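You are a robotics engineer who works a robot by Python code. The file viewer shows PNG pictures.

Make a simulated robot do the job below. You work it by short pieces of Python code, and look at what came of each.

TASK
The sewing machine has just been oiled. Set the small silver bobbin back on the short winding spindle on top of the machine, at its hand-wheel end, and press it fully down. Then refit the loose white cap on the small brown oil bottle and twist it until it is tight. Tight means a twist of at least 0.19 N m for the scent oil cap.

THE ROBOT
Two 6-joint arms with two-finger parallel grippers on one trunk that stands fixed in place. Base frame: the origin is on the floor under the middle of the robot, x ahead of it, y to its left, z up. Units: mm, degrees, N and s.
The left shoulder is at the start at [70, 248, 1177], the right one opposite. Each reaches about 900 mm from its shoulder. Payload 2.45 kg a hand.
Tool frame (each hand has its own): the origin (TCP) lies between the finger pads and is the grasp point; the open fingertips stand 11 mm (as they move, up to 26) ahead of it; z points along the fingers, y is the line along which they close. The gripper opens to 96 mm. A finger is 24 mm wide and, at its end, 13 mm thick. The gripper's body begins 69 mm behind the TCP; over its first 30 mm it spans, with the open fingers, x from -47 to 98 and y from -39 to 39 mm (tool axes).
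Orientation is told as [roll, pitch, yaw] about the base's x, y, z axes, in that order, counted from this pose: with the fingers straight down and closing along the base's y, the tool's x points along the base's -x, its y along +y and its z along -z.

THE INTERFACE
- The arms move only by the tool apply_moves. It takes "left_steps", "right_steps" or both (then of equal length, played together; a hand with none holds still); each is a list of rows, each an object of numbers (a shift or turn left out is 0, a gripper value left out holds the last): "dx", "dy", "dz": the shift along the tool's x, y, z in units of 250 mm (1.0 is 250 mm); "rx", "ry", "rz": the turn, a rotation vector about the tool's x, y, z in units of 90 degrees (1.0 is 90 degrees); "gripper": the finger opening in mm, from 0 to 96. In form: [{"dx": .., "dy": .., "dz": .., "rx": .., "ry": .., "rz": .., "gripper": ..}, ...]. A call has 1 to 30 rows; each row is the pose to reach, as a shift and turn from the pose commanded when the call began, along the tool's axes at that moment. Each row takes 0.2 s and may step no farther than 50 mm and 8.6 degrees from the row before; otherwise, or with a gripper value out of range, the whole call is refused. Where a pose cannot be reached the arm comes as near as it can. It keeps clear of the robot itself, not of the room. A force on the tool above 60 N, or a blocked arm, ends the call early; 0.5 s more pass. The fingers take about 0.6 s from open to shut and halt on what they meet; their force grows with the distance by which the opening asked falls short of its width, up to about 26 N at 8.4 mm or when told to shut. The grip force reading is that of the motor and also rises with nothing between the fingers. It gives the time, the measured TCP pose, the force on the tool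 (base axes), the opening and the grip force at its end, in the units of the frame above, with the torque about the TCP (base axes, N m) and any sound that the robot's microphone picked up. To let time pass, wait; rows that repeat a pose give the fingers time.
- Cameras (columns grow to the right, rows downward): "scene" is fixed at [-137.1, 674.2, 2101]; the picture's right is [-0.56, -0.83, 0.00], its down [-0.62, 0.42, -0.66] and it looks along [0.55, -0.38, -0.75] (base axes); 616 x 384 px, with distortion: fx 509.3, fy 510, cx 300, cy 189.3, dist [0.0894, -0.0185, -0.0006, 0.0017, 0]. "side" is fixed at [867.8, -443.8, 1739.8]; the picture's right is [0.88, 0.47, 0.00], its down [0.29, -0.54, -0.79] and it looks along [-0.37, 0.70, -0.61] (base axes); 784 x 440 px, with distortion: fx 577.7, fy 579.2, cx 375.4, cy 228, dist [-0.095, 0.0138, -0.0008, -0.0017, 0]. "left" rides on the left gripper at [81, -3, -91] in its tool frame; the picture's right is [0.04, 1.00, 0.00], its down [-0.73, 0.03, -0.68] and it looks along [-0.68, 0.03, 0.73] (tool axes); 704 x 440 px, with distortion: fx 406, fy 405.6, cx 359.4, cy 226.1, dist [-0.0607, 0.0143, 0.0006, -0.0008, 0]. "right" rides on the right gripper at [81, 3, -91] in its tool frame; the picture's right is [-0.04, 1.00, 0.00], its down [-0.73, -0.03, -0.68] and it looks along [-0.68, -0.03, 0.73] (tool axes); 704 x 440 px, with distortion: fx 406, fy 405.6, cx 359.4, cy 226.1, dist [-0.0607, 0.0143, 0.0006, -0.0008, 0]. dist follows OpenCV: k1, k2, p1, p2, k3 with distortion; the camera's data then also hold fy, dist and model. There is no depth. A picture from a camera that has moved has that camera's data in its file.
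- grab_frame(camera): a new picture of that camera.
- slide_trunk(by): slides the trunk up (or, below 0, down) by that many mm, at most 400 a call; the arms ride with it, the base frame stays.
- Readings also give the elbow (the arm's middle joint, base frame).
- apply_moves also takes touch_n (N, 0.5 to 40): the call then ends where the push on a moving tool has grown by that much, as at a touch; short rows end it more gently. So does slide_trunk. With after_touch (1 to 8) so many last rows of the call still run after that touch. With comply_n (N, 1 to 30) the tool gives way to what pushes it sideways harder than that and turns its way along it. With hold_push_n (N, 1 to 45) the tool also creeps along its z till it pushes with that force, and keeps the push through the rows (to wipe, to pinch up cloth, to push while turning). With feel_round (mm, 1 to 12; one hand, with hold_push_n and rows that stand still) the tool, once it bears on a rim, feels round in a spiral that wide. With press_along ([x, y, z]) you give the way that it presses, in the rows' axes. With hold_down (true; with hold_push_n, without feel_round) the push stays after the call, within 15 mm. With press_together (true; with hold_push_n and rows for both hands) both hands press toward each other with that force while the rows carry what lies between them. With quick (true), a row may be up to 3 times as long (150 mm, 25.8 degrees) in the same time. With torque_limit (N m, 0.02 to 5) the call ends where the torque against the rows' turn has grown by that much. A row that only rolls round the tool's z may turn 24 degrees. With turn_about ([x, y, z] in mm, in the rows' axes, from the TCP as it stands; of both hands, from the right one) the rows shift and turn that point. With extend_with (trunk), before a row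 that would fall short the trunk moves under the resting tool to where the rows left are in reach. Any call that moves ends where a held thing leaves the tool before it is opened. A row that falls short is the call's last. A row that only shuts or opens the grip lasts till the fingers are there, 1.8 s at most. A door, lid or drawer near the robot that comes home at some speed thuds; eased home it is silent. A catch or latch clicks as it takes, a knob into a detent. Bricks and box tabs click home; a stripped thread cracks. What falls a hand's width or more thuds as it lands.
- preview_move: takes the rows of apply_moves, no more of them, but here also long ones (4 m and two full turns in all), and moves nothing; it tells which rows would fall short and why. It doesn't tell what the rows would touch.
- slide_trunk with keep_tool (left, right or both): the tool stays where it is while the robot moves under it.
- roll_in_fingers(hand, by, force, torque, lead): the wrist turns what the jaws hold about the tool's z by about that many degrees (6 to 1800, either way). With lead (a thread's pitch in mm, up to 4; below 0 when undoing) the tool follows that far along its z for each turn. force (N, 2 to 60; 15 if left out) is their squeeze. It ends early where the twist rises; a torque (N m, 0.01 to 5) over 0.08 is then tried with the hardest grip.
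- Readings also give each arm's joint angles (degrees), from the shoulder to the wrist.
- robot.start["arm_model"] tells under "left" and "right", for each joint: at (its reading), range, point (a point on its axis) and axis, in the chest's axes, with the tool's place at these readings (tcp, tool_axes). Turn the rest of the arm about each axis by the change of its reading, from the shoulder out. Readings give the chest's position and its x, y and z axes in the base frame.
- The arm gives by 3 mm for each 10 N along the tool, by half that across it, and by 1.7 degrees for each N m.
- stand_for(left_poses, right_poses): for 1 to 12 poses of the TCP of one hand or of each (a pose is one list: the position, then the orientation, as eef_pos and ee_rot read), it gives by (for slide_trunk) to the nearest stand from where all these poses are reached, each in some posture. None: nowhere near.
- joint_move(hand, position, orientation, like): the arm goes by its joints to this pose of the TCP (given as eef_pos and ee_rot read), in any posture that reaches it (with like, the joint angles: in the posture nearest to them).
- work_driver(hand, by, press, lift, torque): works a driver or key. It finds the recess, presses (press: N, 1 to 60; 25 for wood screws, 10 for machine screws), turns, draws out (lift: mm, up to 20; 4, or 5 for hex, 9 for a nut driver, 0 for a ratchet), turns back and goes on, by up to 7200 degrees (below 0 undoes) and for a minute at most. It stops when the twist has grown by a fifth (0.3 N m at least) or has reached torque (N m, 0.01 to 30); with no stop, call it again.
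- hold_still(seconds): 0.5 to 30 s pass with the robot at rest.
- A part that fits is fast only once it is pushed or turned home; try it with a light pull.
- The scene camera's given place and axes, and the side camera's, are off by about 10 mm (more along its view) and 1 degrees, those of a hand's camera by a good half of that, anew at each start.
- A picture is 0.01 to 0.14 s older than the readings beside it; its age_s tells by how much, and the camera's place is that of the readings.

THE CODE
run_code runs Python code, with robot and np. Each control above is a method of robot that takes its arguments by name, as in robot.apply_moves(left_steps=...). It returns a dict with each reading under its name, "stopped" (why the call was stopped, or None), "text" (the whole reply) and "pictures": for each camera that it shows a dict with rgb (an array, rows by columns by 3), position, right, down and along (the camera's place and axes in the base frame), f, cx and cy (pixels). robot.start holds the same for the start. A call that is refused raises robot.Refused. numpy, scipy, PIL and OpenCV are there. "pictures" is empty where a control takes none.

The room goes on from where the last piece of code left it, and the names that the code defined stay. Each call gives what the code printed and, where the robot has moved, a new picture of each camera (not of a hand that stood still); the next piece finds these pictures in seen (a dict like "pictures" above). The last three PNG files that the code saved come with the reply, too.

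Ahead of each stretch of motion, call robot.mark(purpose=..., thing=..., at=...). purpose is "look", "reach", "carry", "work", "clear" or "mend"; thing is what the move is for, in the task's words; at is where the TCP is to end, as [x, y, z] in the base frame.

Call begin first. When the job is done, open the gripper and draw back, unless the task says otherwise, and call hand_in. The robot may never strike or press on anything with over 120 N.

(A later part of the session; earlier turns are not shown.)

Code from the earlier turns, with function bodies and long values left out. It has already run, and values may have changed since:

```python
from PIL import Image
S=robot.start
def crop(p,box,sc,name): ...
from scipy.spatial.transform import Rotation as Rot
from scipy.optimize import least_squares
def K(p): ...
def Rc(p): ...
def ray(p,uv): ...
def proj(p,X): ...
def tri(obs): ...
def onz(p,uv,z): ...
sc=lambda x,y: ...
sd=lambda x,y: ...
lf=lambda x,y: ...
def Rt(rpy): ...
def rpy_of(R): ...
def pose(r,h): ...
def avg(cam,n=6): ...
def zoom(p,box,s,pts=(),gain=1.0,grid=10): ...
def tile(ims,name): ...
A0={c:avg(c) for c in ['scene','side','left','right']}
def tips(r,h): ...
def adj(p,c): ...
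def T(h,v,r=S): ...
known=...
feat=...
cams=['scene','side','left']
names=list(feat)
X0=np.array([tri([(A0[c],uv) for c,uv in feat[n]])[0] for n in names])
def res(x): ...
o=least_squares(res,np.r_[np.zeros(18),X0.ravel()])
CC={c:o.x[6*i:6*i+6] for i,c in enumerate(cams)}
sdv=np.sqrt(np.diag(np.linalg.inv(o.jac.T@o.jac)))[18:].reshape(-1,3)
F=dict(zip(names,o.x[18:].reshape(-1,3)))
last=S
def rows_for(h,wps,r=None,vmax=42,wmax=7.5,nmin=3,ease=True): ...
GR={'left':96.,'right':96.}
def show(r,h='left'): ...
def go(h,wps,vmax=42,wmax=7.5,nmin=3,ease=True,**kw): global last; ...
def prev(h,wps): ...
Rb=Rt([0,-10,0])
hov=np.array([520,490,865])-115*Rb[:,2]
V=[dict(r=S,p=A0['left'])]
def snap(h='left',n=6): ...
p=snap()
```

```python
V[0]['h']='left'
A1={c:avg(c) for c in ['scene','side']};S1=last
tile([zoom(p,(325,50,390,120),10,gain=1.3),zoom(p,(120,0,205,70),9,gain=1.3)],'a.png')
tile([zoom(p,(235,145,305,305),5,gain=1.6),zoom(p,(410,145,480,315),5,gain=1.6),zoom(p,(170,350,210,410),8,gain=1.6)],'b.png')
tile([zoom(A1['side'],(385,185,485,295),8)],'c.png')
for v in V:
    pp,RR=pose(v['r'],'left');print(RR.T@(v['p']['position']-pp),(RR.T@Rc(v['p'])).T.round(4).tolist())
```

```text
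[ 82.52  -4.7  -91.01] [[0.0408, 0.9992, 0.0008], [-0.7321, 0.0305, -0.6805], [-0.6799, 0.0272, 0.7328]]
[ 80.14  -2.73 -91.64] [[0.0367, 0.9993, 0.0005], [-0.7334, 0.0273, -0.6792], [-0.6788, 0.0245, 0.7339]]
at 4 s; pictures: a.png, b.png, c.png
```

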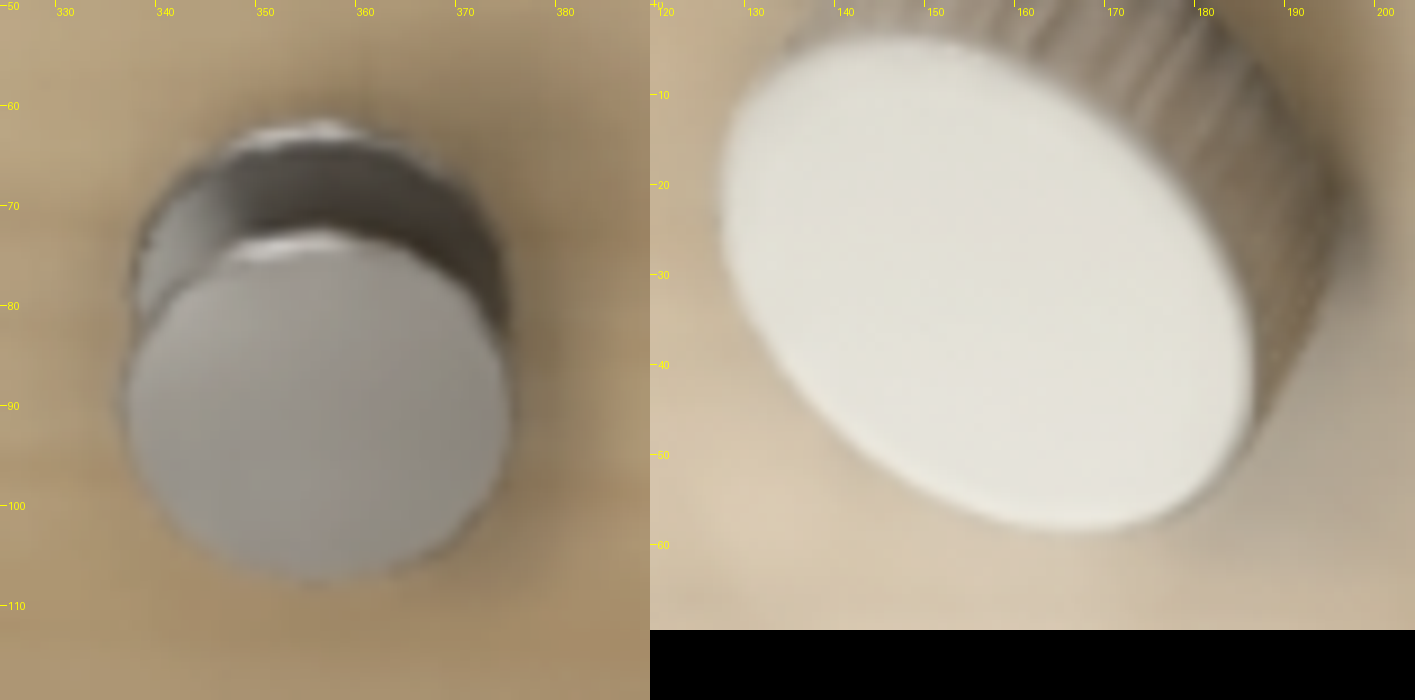

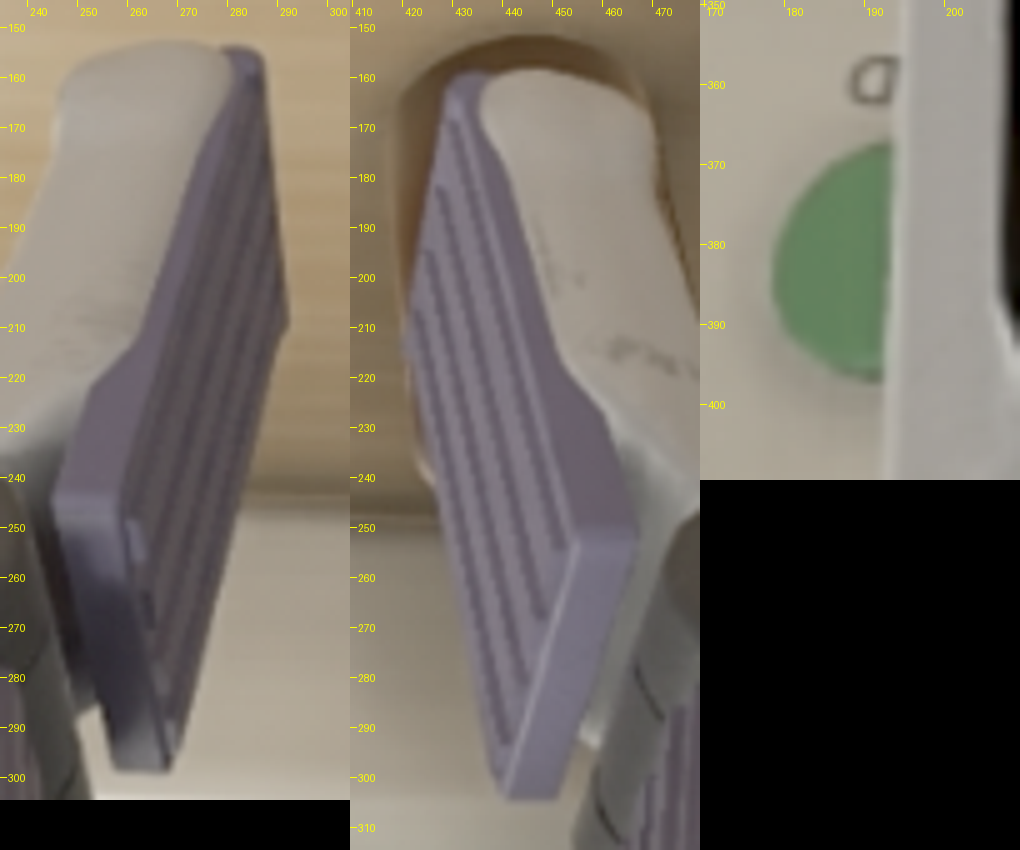

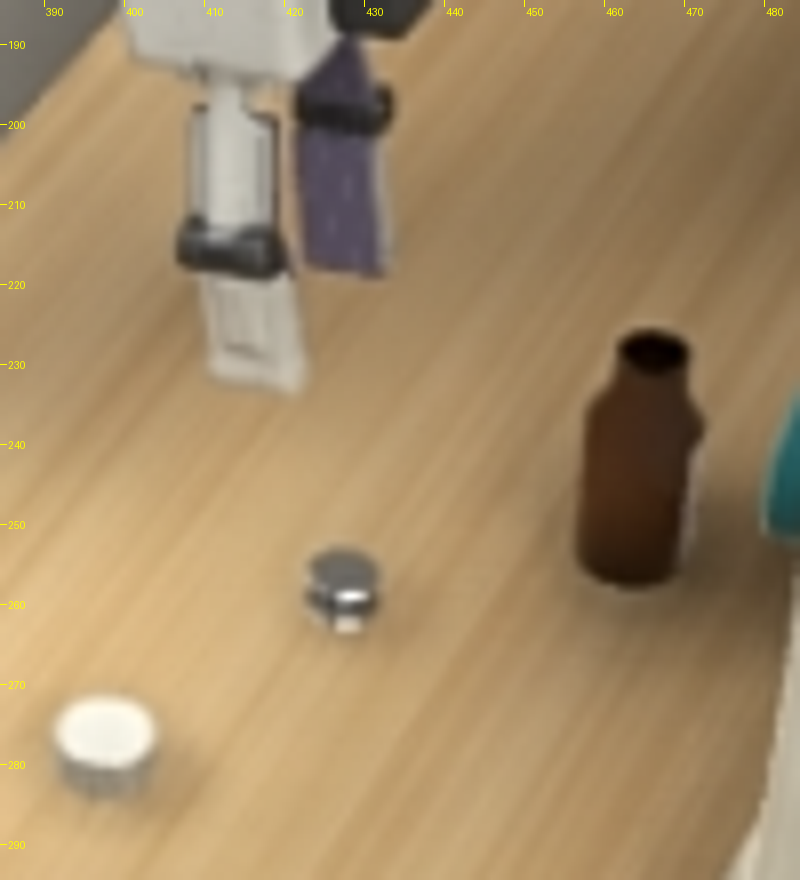

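```python
Mp=np.array([81,-3,-91.]);MR=Rot.from_matrix([pose(v['r'],'left')[1].T@Rc(v['p']) for v in V]).mean().as_matrix()
def vpose(v):
    """tool pose: mean of the reading and of what the camera's data give"""
    p1,R1=pose(v['r'],'left');R2=Rc(v['p'])@MR.T;p2=v['p']['position']-R2@Mp
    return (p1+p2)/2,Rot.from_matrix([R1,R2]).mean().as_matrix()
def mkcam(base,pos,R):
    q={k:base[k] for k in('f','fy','cx','cy','dist')};q['position']=pos;q['right'],q['down'],q['along']=R.T;return q
def toolcam(m): return mkcam(V[0]['p'],Mp+MR@m[:3],MR@Rot.from_rotvec(np.radians(m[3:])).as_matrix())
def vtool(i,e):
    p,R=vpose(V[i]);return p+e[:3],Rot.from_rotvec(np.radians(e[3:])).as_matrix()@R
def vcam(i,m,e):
    p,R=vtool(i,e);t=toolcam(m);return mkcam(t,p+R@t['position'],R@Rc(t))
pads={96:[(203.8,175),(219,233.5),(510.3,186),(490.5,241.5),(147,284.5),(174,336),(561.5,297.5),(529.5,346)],
48:[(287.2,153.5),(292.5,210.5),(429.3,158.7),(420,214.5),(257.5,244),(268.5,299),(455,251),(440,304.5)]}
knownT=[('scene',0,(0,54.5,11),(239.3,151.7)),('side',0,(12,48,11),(413,121)),('side',0,(-12,48,11),(427,124.5)),('side',0,(12,-61,9),(381,151.5)),('side',0,(-12,-61,9),(396,156)),
('side',1,(12,24,24),(422.7,218)),('side',1,(-12,24,24),(432.3,219.5))]
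knownW=[k for k in known if k[1][1]<0]
feat2={n:[(0 if c=='left' else c,uv) for c,uv in o_] for n,o_ in feat.items()}
feat2['bob']=[('scene',sc(408,965)),('side',(427.3,256.2)),(1,(356.3,90.7))]
feat2['cap']=[('scene',sc(630,902)),('side',(397.7,275.9)),(1,(157,31.5))]
feat2['green'].append((1,(193,382)))
def BA(verbose=True):
    names=list(feat2);nv=len(V);ops=list(pads)
    def unpack(x):
        k=18+6*nv;return x[:6],x[6:12],x[12:18],x[18:k].reshape(nv,6),x[k:k+2],x[k+2:k+2+len(ops)],x[k+2+len(ops):].reshape(-1,3)
    def res(x):
        a,b,m,E,(w,L),tz,X=unpack(x)
        C={'scene':adj(A0['scene'],a),'side':adj(A0['side'],b)};C.update({i:vcam(i,m,E[i]) for i in range(nv)});r=[]
        for c,Y,uv in knownW:r+=list((proj(C[c],Y)[0]-uv)/1.)
        for c,i,t,uv in knownT:
            pp,RR=vtool(i,E[i]);r+=list((proj(C[c],pp+RR@np.array(t))[0]-uv)/.7)
        tc=toolcam(m)
        for op,z in zip(ops,tz):
            Y=[(sx*w/2,sy*op/2,zz) for zz in(z,z-L) for sy in(-1,1) for sx in(1,-1)]
            d=(proj(tc,Y)-np.array(pads[op]))/.8;r+=list(np.nan_to_num(d).ravel())
        r+=[(tz[0]-11)/.4,(w-24)/1.]
        for n,Y in zip(names,X):
            for c,uv in feat2[n]:r+=list((proj(C[c],Y)[0]-uv)/.5)
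        r+=list(x[:18]/np.array([10,10,15,1,1,1]*2+[5,5,8,.6,.6,.6]))+list((E/np.array([.7,.7,.7,.1,.1,.1])).ravel());return np.array(r)
    x0=np.r_[CC['scene'],CC['side'],CC['left'],np.zeros(6*nv),24,38,[11]+[24]*(len(ops)-1),np.array([F[n] for n in names]).ravel()]
    o=least_squares(res,x0,loss='soft_l1');a,b,m,E,wl,tz,X=unpack(o.x);sdv=unpack(np.sqrt(np.diag(np.linalg.inv(o.jac.T@o.jac))))
    CC.update(scene=a,side=b,left=m,E=E);F.update(zip(names,X))
    print('cost',o.cost,'\nscene',a,'side',b,'\nmount',m,sdv[2],'pad',wl,dict(zip(ops,tz.round(1))),'\n',E)
    for n,s in zip(names,sdv[-1]):print(n,F[n],s)
BA()
c1=vcam(1,CC['left'],CC['E'][1])
z=F['bob'][2];print('dia',np.linalg.norm(onz(c1,(336.6,90),z)-onz(c1,(376,91),z)))
for dz in (9,10,11,12,13):print(dz,proj(c1,F['bob']+[-10.3,0,-dz]))
z=F['cap'][2];print([np.linalg.norm(onz(c1,uv,z)-F['cap']).round(1) for uv in[(127.3,22),(147,3.3),(186.6,41),(166,58.7)]])
```

```text
cost 60.66713088325679 
scene [ 7.05  1.82 14.74 -0.83  1.72 -0.03] side [ 6.95  9.45  1.27 -0.59  0.16  0.15] 
mount [ 1.39 -3.48 -2.35  0.41 -0.28 -0.18] [0.5  0.85 0.63 0.31 0.21 0.13] pad [23.38 42.67] {96: np.float64(10.8), 48: np.float64(24.7)} 
 [[ 0.63  0.32  0.15  0.06 -0.12 -0.02]
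 [-0.59 -0.42 -0.08 -0.02  0.02 -0.02]]
cap [489.87 398.09 873.2 ] [1.51 1.12 1.46]
bob [519.17 489.94 871.48] [1.64 0.98 1.68]
mouth [584.36 548.72 934.62] [1.62 1.62 1.82]
sbase [ 749.54  388.74 1112.74] [1.23 1.18 1.53]
stop [ 749.42  389.69 1125.4 ] [1.28 1.52 1.68]
tcorner [329.69 294.49 853.12] [1.93 1.61 2.29]
shelf [ 791.61  350.18 1352.95] [1.52 1.74 1.71]
shelfb [ 948.88  350.36 1353.99] [1.67 1.82 2.24]
spool [ 764.57  529.21 1157.1 ] [1.37 1.55 1.65]
green [681.81 385.57 972.03] [1.62 1.13 1.29]
knob [ 670.66  384.53 1049.56] [2.15 1.5  3.38]
botbase [583.54 549.57 858.55] [1.9  1.8  2.12]
dia 20.177131748924754
9 [[357.21  62.89]]
10 [[357.24  61.84]]
11 [[357.27  60.81]]
12 [[357.3   59.77]]
13 [[357.33  58.75]]
[np.float64(12.8), np.float64(12.6), np.float64(13.2), np.float64(13.6)]
at 4 s; pictures: none, as the robot has not moved
```

```python
tgt=np.array([521.5,490,864.6])-25.5*Rb[:,2]
hov=tgt-26*Rb[:,2]
robot.mark(purpose='reach',thing='small silver bobbin',at=tgt.tolist())
r=go('left',[(hov,Rb,36)],vmax=20)
p=snap()
c=vcam(2,CC['left'],np.zeros(6));print(hov,vpose(V[2])[0],proj(c,[F['bob'],F['cap'],F['mouth']]))
zoom(p,(250,100,470,310),5,proj(c,[F['bob']]),gain=1.5).save('a.png')
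```

```text
t: 5.2
left_eef_pos: [512.5, 488.8, 914.7]
left_ee_rot: [0.0, -10.2, -0.2]
left_contact_force: [-0.5, -0.2, 0.3]
left_moment: [0.01, 0.0, -0.02]
left_width: 37.6
left_finger_force: 0.0
left_joint angles: [138.9, 46.9, 0.0, 104.7, -64.9, -30.2, 21.6]
left_elbow: [265.1, 522.9, 1348.0]
right_eef_pos: [563.1, -246.7, 1322.9]
right_ee_rot: [-0.1, 0.1, 0.0]
right_contact_force: [0.8, 0.8, 0.2]
right_moment: [0.03, 0.05, -0.01]
right_width: 96.1
right_finger_force: 0.1
right_joint angles: [156.8, 0.1, 0.0, 68.5, -0.1, -88.2, 0.0]
right_elbow: [248.4, -250.6, 1510.2]
left joints allow a turn about the tool's z of: [190.0, -150.0]
trunk travel left (down, up): [-661.0, 179.0]
chest position: [5.4, 2.2, 1176.2]
chest axes: [[1.0, 0.0001, -0.0035], [-0.0001, 1.0, -0.0013], [0.0035, 0.0013, 1.0]]
[512.56 490.   915.32] [512.76 488.88 915.01] [[360.78 151.62]
 [ 85.48  80.82]
 [491.38 373.92]]
at 5 s; pictures: scene, left, side, a.png
```

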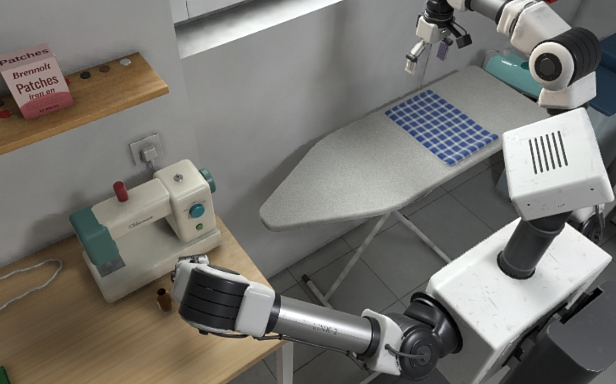

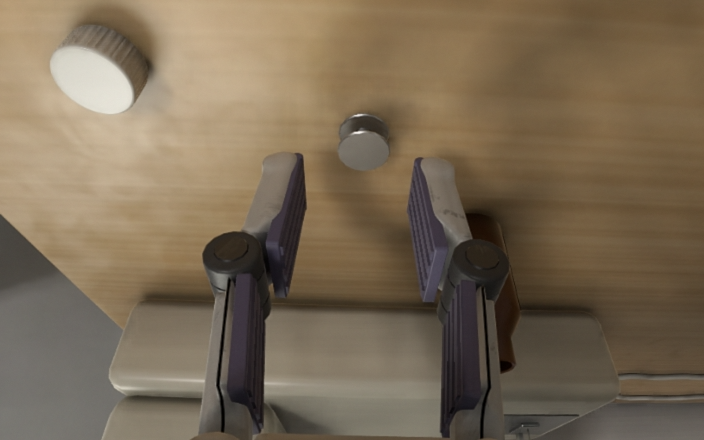

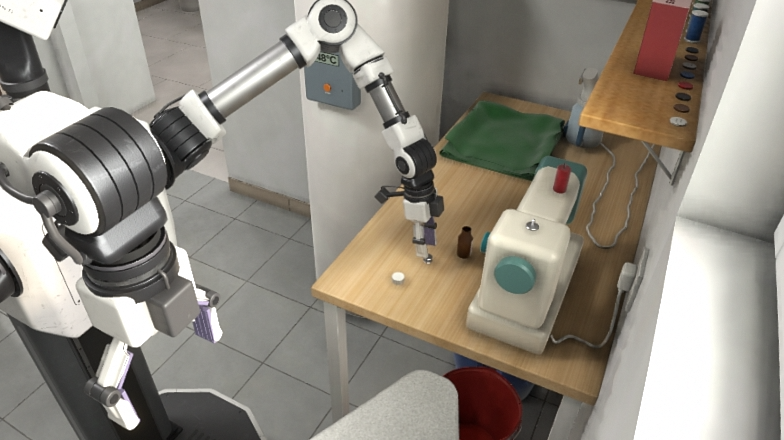

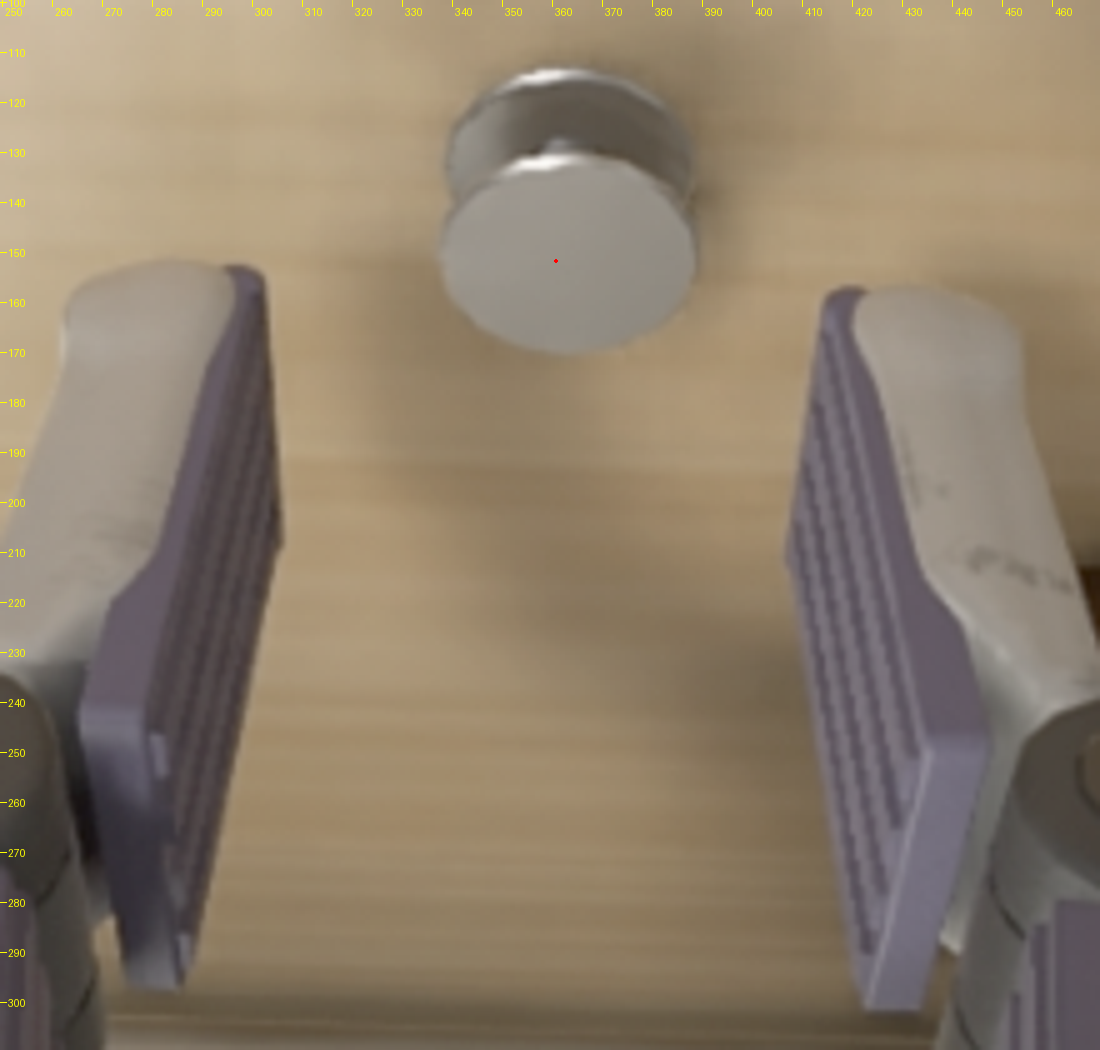

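```python
pads[37.6]=[(302.7,152.5),(306.5,209),(414,156.5),(406.5,212),(278.5,241),(286.5,297.5),(435.5,247),(423.5,301.7)]
tc=toolcam(CC['left'])
for op,z in ((96,10.8),(48,24.7),(37.6,25.5)):
    Y=[(sx*11.7,sy*op/2,zz) for zz in(z,z-42.7) for sy in(-1,1) for sx in(1,-1)]
    print(op,(proj(tc,Y)-np.array(pads[op])).T)
from scipy.ndimage import map_coordinates,gaussian_filter
def circ(C,r,n=60,ax=(0,0,1),a0=0,a1=360):
    ax=np.array(ax,float);ax/=np.linalg.norm(ax);u=np.array([1.,0,0])-ax*ax[0];u/=np.linalg.norm(u);v=np.cross(ax,u)
    a=np.radians(np.linspace(a0,a1,n,endpoint=False));return np.array(C)+r*(np.outer(np.cos(a),u)+np.outer(np.sin(a),v))
def fitc(cam,uvs,z):
    Q=np.array([onz(cam,uv,z)[:2] for uv in uvs])
    o=least_squares(lambda x:np.linalg.norm(Q-x[:2],axis=1)-x[2],np.r_[Q.mean(0),10],loss='soft_l1',f_scale=.1)
    return np.r_[o.x[:2],z],o.x[2],np.abs(o.fun).mean()
def edgefit(img,cam,C,r,w=(-1,0,1),rng=3,it=3,a0=0,a1=360):
    g=gaussian_filter(img.astype(float)@np.array(w,float),.7)
    for k in range(it):
        rr=np.linspace(r-rng,r+rng,61);U=np.array([proj(cam,circ(C,x,a0=a0,a1=a1)) for x in rr])
        val=map_coordinates(g,[U[...,1],U[...,0]],order=3,mode='nearest');j=np.argmin(np.gradient(val,axis=0),0)
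        uv=U[j,np.arange(U.shape[1])];C,r,e=fitc(cam,uv,C[2]);rng=max(1,rng/2)
    return C,r,e,uv
for n,r_ in(('cap',13),('bob',10.2)):
    feat2[n]=feat2[n][:2]
    for i in(1,2):
        c=vcam(i,CC['left'],np.zeros(6));C,rr,e,uv=edgefit(V[i]['p']['rgb'],c,F[n],r_,w=(0,0,1) if n=='cap' else (-.8,0,1),**({} if n=='cap' else dict(a0=-105,a1=105)))
        print(n,i,C,rr,e,proj(c,C));feat2[n].append((i,tuple(proj(c,C)[0])))
BA()
c=vcam(2,CC['left'],CC['E'][2])
tile([zoom(p,(330,105,395,175),9,proj(c,np.vstack([circ(F['bob'],10.2),circ(F['bob']-[0,0,11],10.2)])),gain=1.3),zoom(p,(40,10,160,120),6,proj(c,np.vstack([circ(F['cap'],13),circ(F['cap']-[0,0,13],13)])),gain=1.3)],'a.png')
```

```text
96 [[-2.12 -2.35  1.83  2.39  0.69  1.35 -0.65 -0.75]
 [ 0.59 -2.3   0.33 -1.55 -0.5   3.63 -1.63  2.78]]
48 [[-1.01 -1.13  1.08  0.73  5.04  4.02 -4.02 -4.21]
 [-0.07 -2.92 -0.1  -2.64  0.61  2.06 -0.54  1.14]]
37.6 [[-0.55 -0.84  0.68  0.16  5.01  4.14 -5.03 -5.47]
 [ 0.14 -2.35  0.18 -2.    2.05  1.93  0.62  1.32]]
cap 1 [491.05 398.41 873.2 ] 12.899246716338451 0.08021321093790605 [[157.06  32.46]]
cap 2 [490.27 400.14 873.2 ] 12.66188373928577 0.14022614089448607 [[92.12 82.  ]]
bob 1 [520.32 490.39 871.48] 9.927813408691755 0.049774620614421214 [[356.22  91.43]]
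bob 2 [519.24 490.84 871.48] 9.835111802437128 0.06019286982137609 [[363.09 151.86]]
cost 90.86252520885017 
scene [ 7.84  2.17 14.21 -0.81  1.67  0.01] side [ 6.48  8.44  0.83 -0.67  0.22  0.09] 
mount [ 1.34 -3.6  -2.01  0.4  -0.26 -0.18] [0.47 0.84 0.63 0.29 0.2  0.13] pad [23.54 42.18] {96: np.float64(10.7), 48: np.float64(24.4), 37.6: np.float64(25.5)} 
 [[ 0.83  0.34  0.16  0.06 -0.16 -0.02]
 [-0.19  0.04 -0.73  0.01  0.01 -0.02]
 [-0.36 -0.51  0.56 -0.02  0.01 -0.01]]
cap [491.11 398.49 872.07] [1.07 0.92 1.34]
bob [520.23 490.38 870.58] [1.28 0.66 1.51]
mouth [585.2  549.13 933.97] [1.36 1.48 1.83]
sbase [ 750.17  388.88 1112.65] [1.19 1.1  1.49]
stop [ 750.04  389.9  1125.37] [1.25 1.46 1.64]
tcorner [330.41 294.68 852.  ] [1.68 1.53 2.25]
shelf [ 791.85  350.26 1353.27] [1.64 1.73 1.65]
shelfb [ 949.17  350.49 1354.55] [1.79 1.81 2.14]
spool [ 765.2   529.42 1157.02] [1.4  1.49 1.63]
green [682.91 385.94 971.02] [1.45 0.96 1.32]
knob [ 671.43  384.72 1049.19] [2.12 1.44 3.41]
botbase [584.52 550.01 857.74] [1.62 1.65 2.1 ]
at 5 s; pictures: a.png
```

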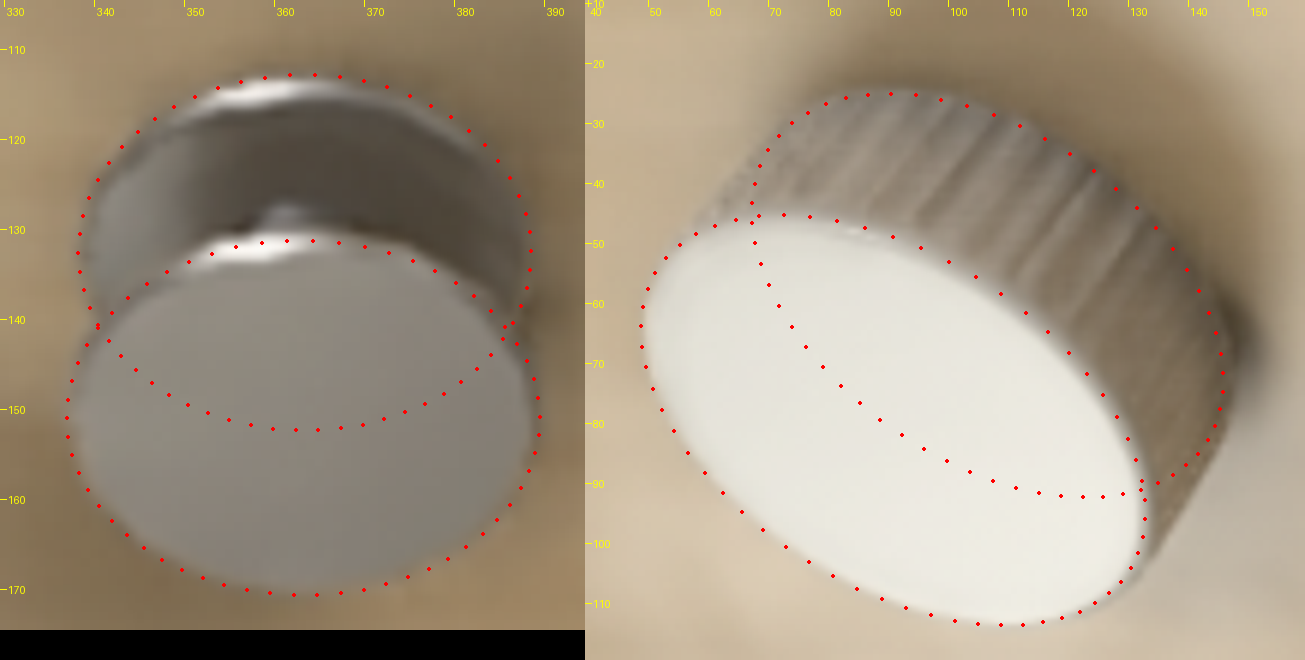

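```python
def off(i=None):
    """reading minus best estimate of the tool's place, for the last view"""
    i=len(V)-1 if i is None else i
    e=CC['E'][i] if i<len(CC['E']) else np.zeros(6)
    return pose(V[i]['r'],'left')[0]-vtool(i,e)[0]
tgt=np.array([522.3,490.4,862.5])-25.8*Rb[:,2];print(tgt,off())
robot.mark(purpose='reach',thing='small silver bobbin',at=tgt.tolist())
r=go('left',[(tgt+off(),None,30)],vmax=6,touch_n=3)
p=snap()
c=vcam(3,CC['left'],np.zeros(6));print(vpose(V[3])[0])
zoom(p,(250,100,470,310),5,proj(c,circ(F['bob'],10)),gain=1.5).save('a.png')
```

```text
[517.82 490.4  887.91] [ 0.1   0.43 -0.87]
t: 7.2
left_eef_pos: [517.1, 489.9, 889.0]
left_ee_rot: [0.0, -10.2, -0.2]
left_contact_force: [0.2, -0.6, -0.4]
left_moment: [0.01, -0.02, -0.03]
left_width: 31.2
left_finger_force: 0.1
left_joint angles: [133.7, 45.3, 0.0, 102.6, -63.4, -26.0, 20.6]
left_elbow: [287.1, 516.8, 1338.3]
right_eef_pos: [563.3, -246.7, 1322.8]
right_ee_rot: [-0.1, 0.1, 0.0]
right_contact_force: [-1.3, 1.1, 0.3]
right_moment: [0.01, 0.04, 0.03]
right_width: 96.1
right_finger_force: 0.0
right_joint angles: [156.8, 0.1, 0.0, 68.5, -0.1, -88.2, 0.0]
right_elbow: [247.2, -248.4, 1507.9]
left joints allow a turn about the tool's z of: [190.0, -150.0]
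trunk travel left (down, up): [-661.0, 179.0]
chest position: [5.5, 2.2, 1176.2]
chest axes: [[1.0, 0.0, -0.0036], [0.0, 1.0, -0.0013], [0.0036, 0.0013, 1.0]]
[517.57 489.87 888.41]
at 7 s; pictures: scene, left, side, a.png
```

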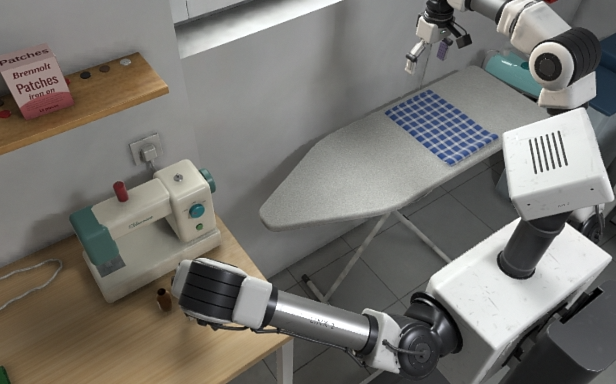

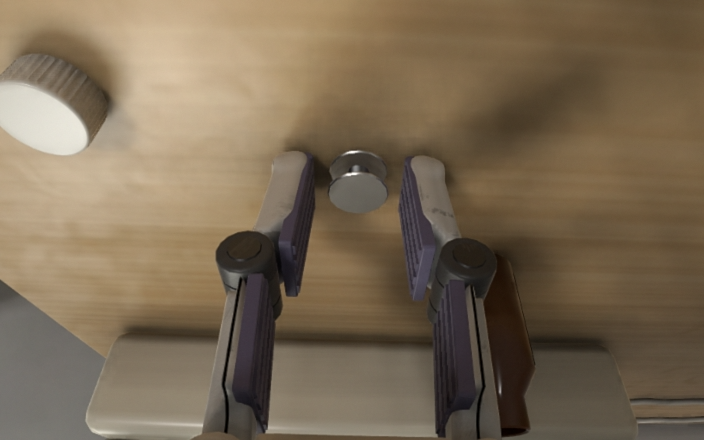

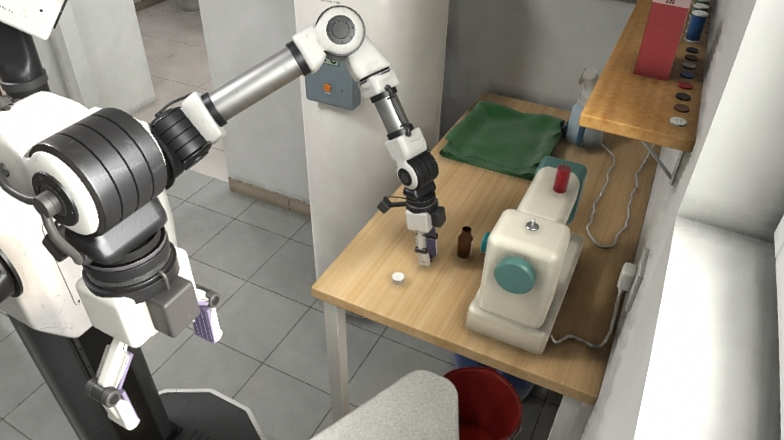

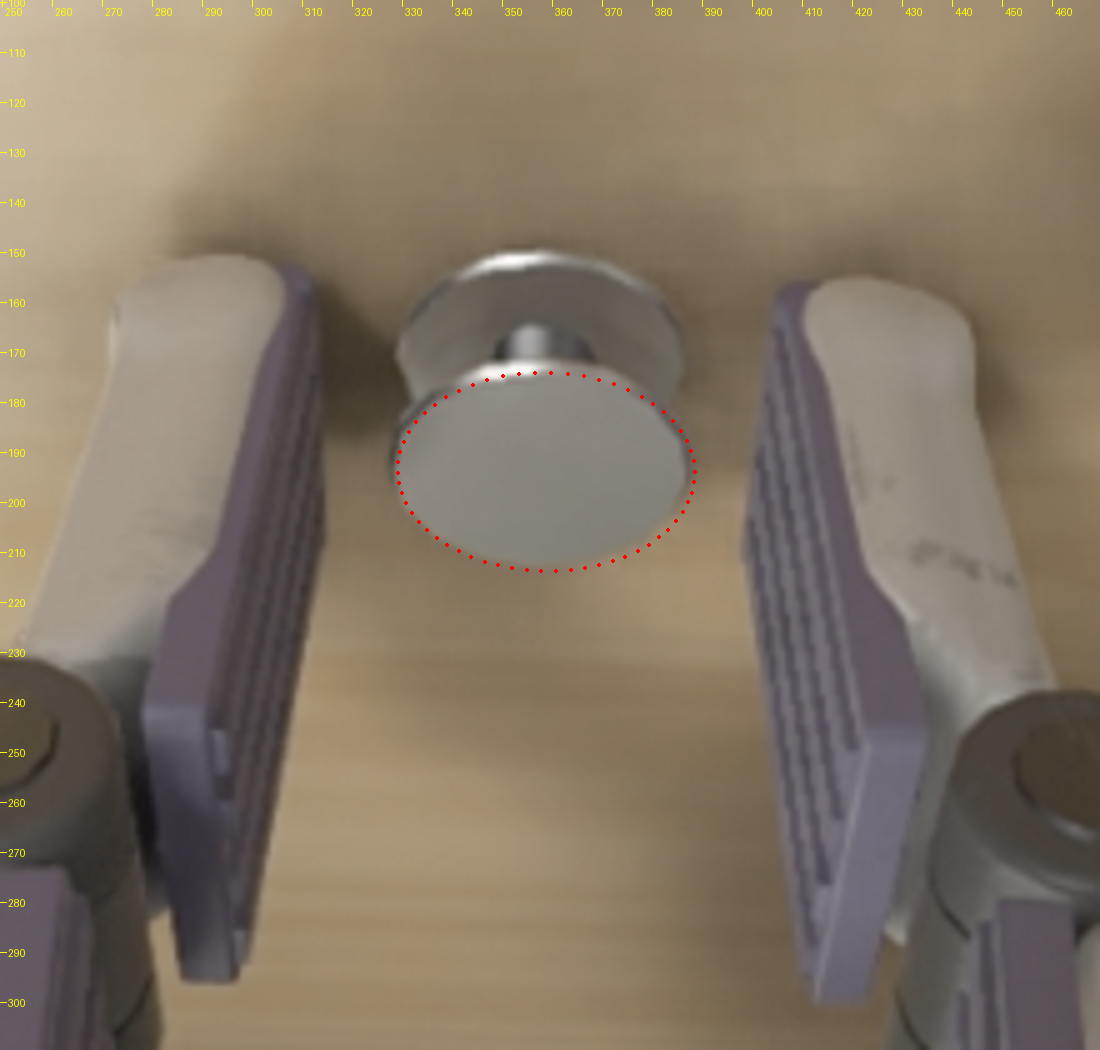

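```python
def raw(h,rows,**kw):
    global last
    last=robot.apply_moves(**{h+'_steps':rows},**kw)
    for w in rows:
        if 'gripper' in w:GR[h]=w['gripper']
    brief(last);return last
def brief(r,both=False):
    print('\n'.join(l for l in r['text'].split('\n') if (both or not l.startswith('right_')) and not l.startswith(('chest axes','trunk travel'))))
r=raw('left',[dict(gripper=22),dict(gripper=8)])
p=snap()
c=vcam(4,CC['left'],np.zeros(6));print(vpose(V[4])[0])
zoom(p,(280,120,440,260),7,proj(c,circ(F['bob'],10)),gain=1.5).save('a.png')
```

```text
t: 8.3
left_eef_pos: [517.4, 490.3, 889.3]
left_ee_rot: [0.0, -10.0, -0.2]
left_contact_force: [0.5, -0.2, 0.3]
left_mean force: [-0.29, 0.14, 0.2]
left_moment: [0.01, -0.02, -0.01]
left_width: 21.2
left_finger_force: 25.7
left_joint angles: [133.7, 45.2, 0.0, 102.3, -62.6, -26.2, 19.8]
left_elbow: [287.1, 516.8, 1338.3]
left joints allow a turn about the tool's z of: [190.0, -150.0]
chest position: [5.5, 2.2, 1176.2]
[518.47 490.14 888.72]
at 8 s; pictures: scene, left, side, a.png
```

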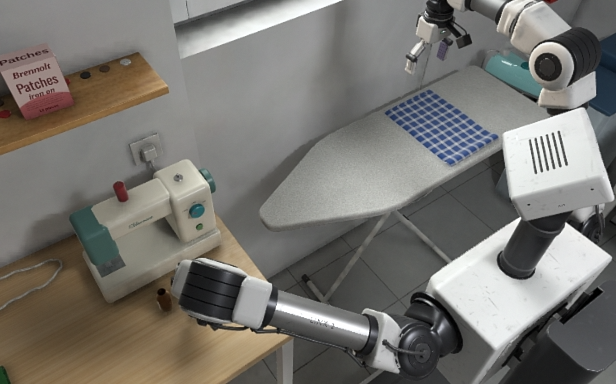

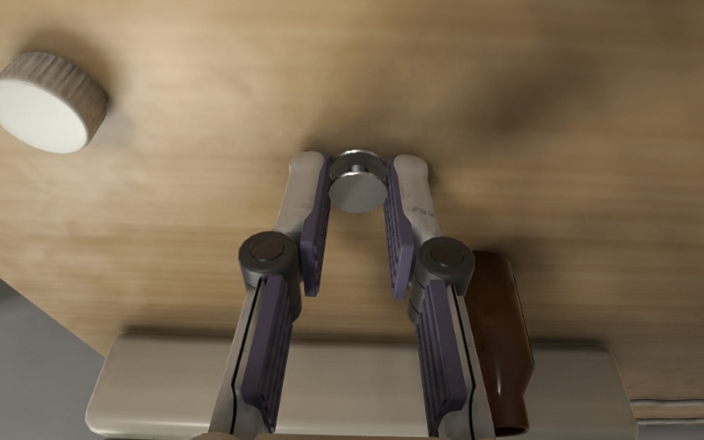

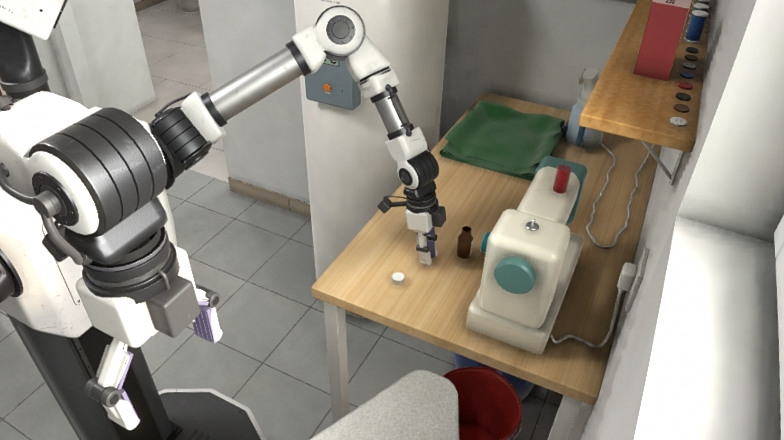

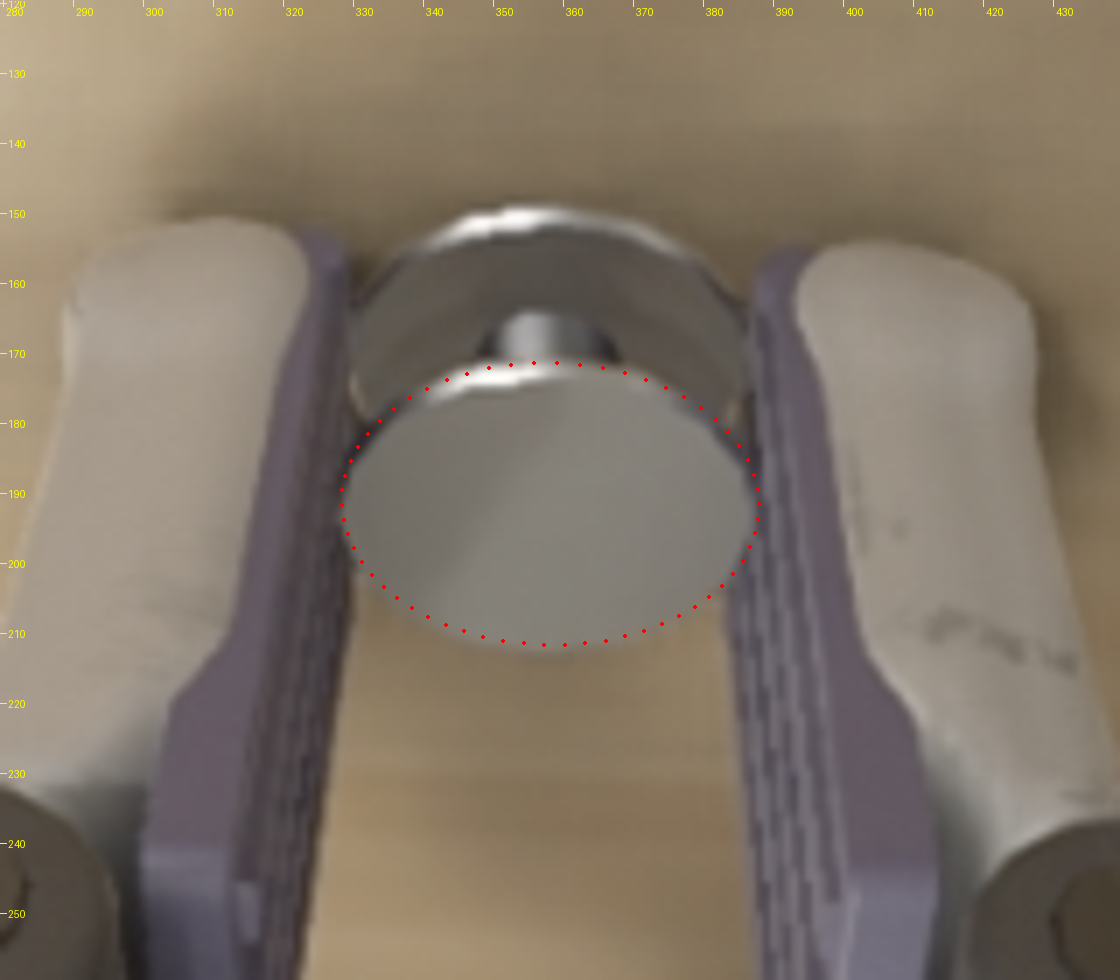

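```python
robot.mark(purpose='carry',thing='small silver bobbin',at=[748,389,1143])
rows,_=rows_for('left',[((520,488,960),None,None),((570,425,1150),None,None),((655,391,1185),None,None)])
r=raw('left',rows)
p=snap()
c=vcam(5,CC['left'],np.zeros(6));print(vpose(V[5])[0],proj(c,[F['sbase'],F['stop']]))
zoom(p,(290,135,430,320),6,proj(c,[F['sbase'],F['stop']]),gain=1.2).save('a.png')
```

```text
t: 11.0
left_eef_pos: [655.0, 390.3, 1183.2]
left_ee_rot: [0.0, -10.1, -0.2]
left_contact_force: [-0.1, -0.4, -0.5]
left_moment: [0.02, 0.02, -0.03]
left_width: 20.9
left_finger_force: 25.7
left_joint angles: [143.8, 16.1, 0.0, 69.5, -12.2, -63.5, -6.4]
left_elbow: [308.2, 350.3, 1449.8]
left joints allow a turn about the tool's z of: [160.0, -170.0]
chest position: [4.2, 0.6, 1175.9]
[ 655.02  390.73 1183.93] [[351.08 231.84]
 [352.28 249.37]]
at 11 s; pictures: scene, left, side, a.png
```

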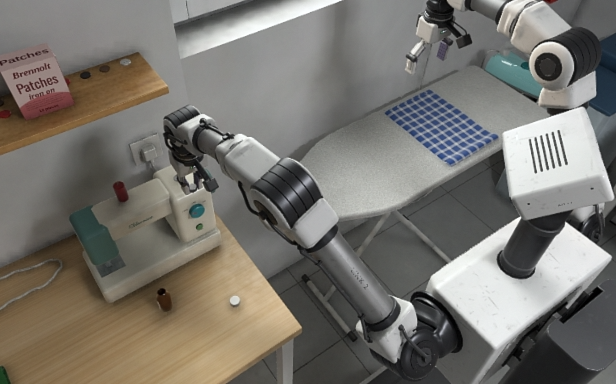

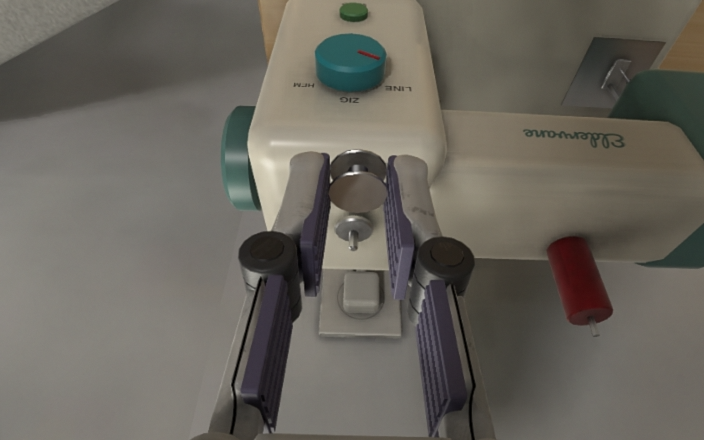

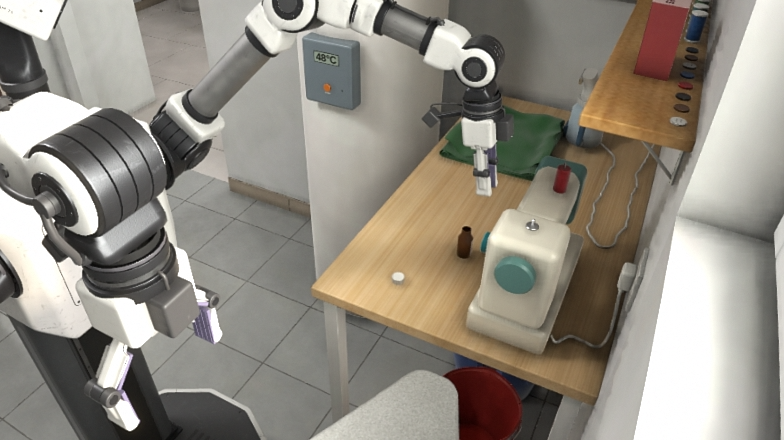

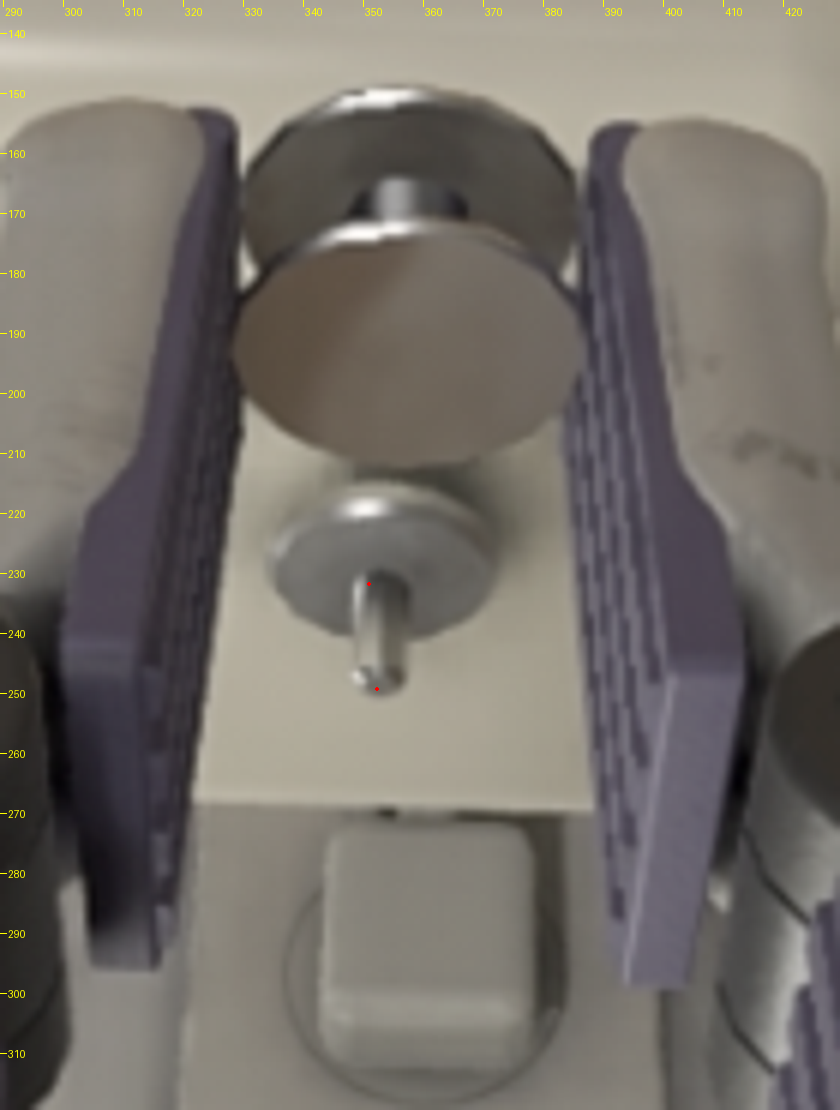

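```python
def go(h,wps,vmax=42,wmax=7.5,nmin=3,ease=True,**kw):
    rows,g=rows_for(h,wps,vmax=vmax,wmax=wmax,nmin=nmin,ease=ease);return raw(h,rows,**kw)
r=go('left',[((747.7,389.3,1173),None,None)],vmax=25)
p=snap()
c=vcam(6,CC['left'],np.zeros(6));print(vpose(V[6])[0],proj(c,[F['sbase'],F['stop']]))
A6={c_:avg(c_) for c_ in ['scene','side']}
tile([zoom(p,(315,85,400,220),8,proj(c,[F['sbase'],F['stop']]),gain=1.2),zoom(V[5]['p'],(325,205,385,260),10)],'a.png')
tile([zoom(A6['side'],(505,175,560,240),12),zoom(A6['scene'],(155,145,205,195),12)],'b.png')
```

```text
t: 12.8
left_eef_pos: [750.9, 391.5, 1176.2]
left_ee_rot: [-0.1, -10.1, -0.3]
left_contact_force: [0.3, 0.2, -0.4]
left_moment: [-0.03, -0.02, -0.01]
left_width: 20.9
left_finger_force: 25.9
left_joint angles: [118.1, 12.2, 0.0, 22.1, -3.6, -85.3, -11.5]
left_elbow: [410.0, 328.3, 1321.1]
left joints allow a turn about the tool's z of: [160.0, -180.0]
chest position: [4.5, 0.6, 1175.9]
[ 750.55  391.42 1175.44] [[353.11 106.21]
 [355.   126.25]]
at 13 s; pictures: scene, left, side, a.png, b.png
```

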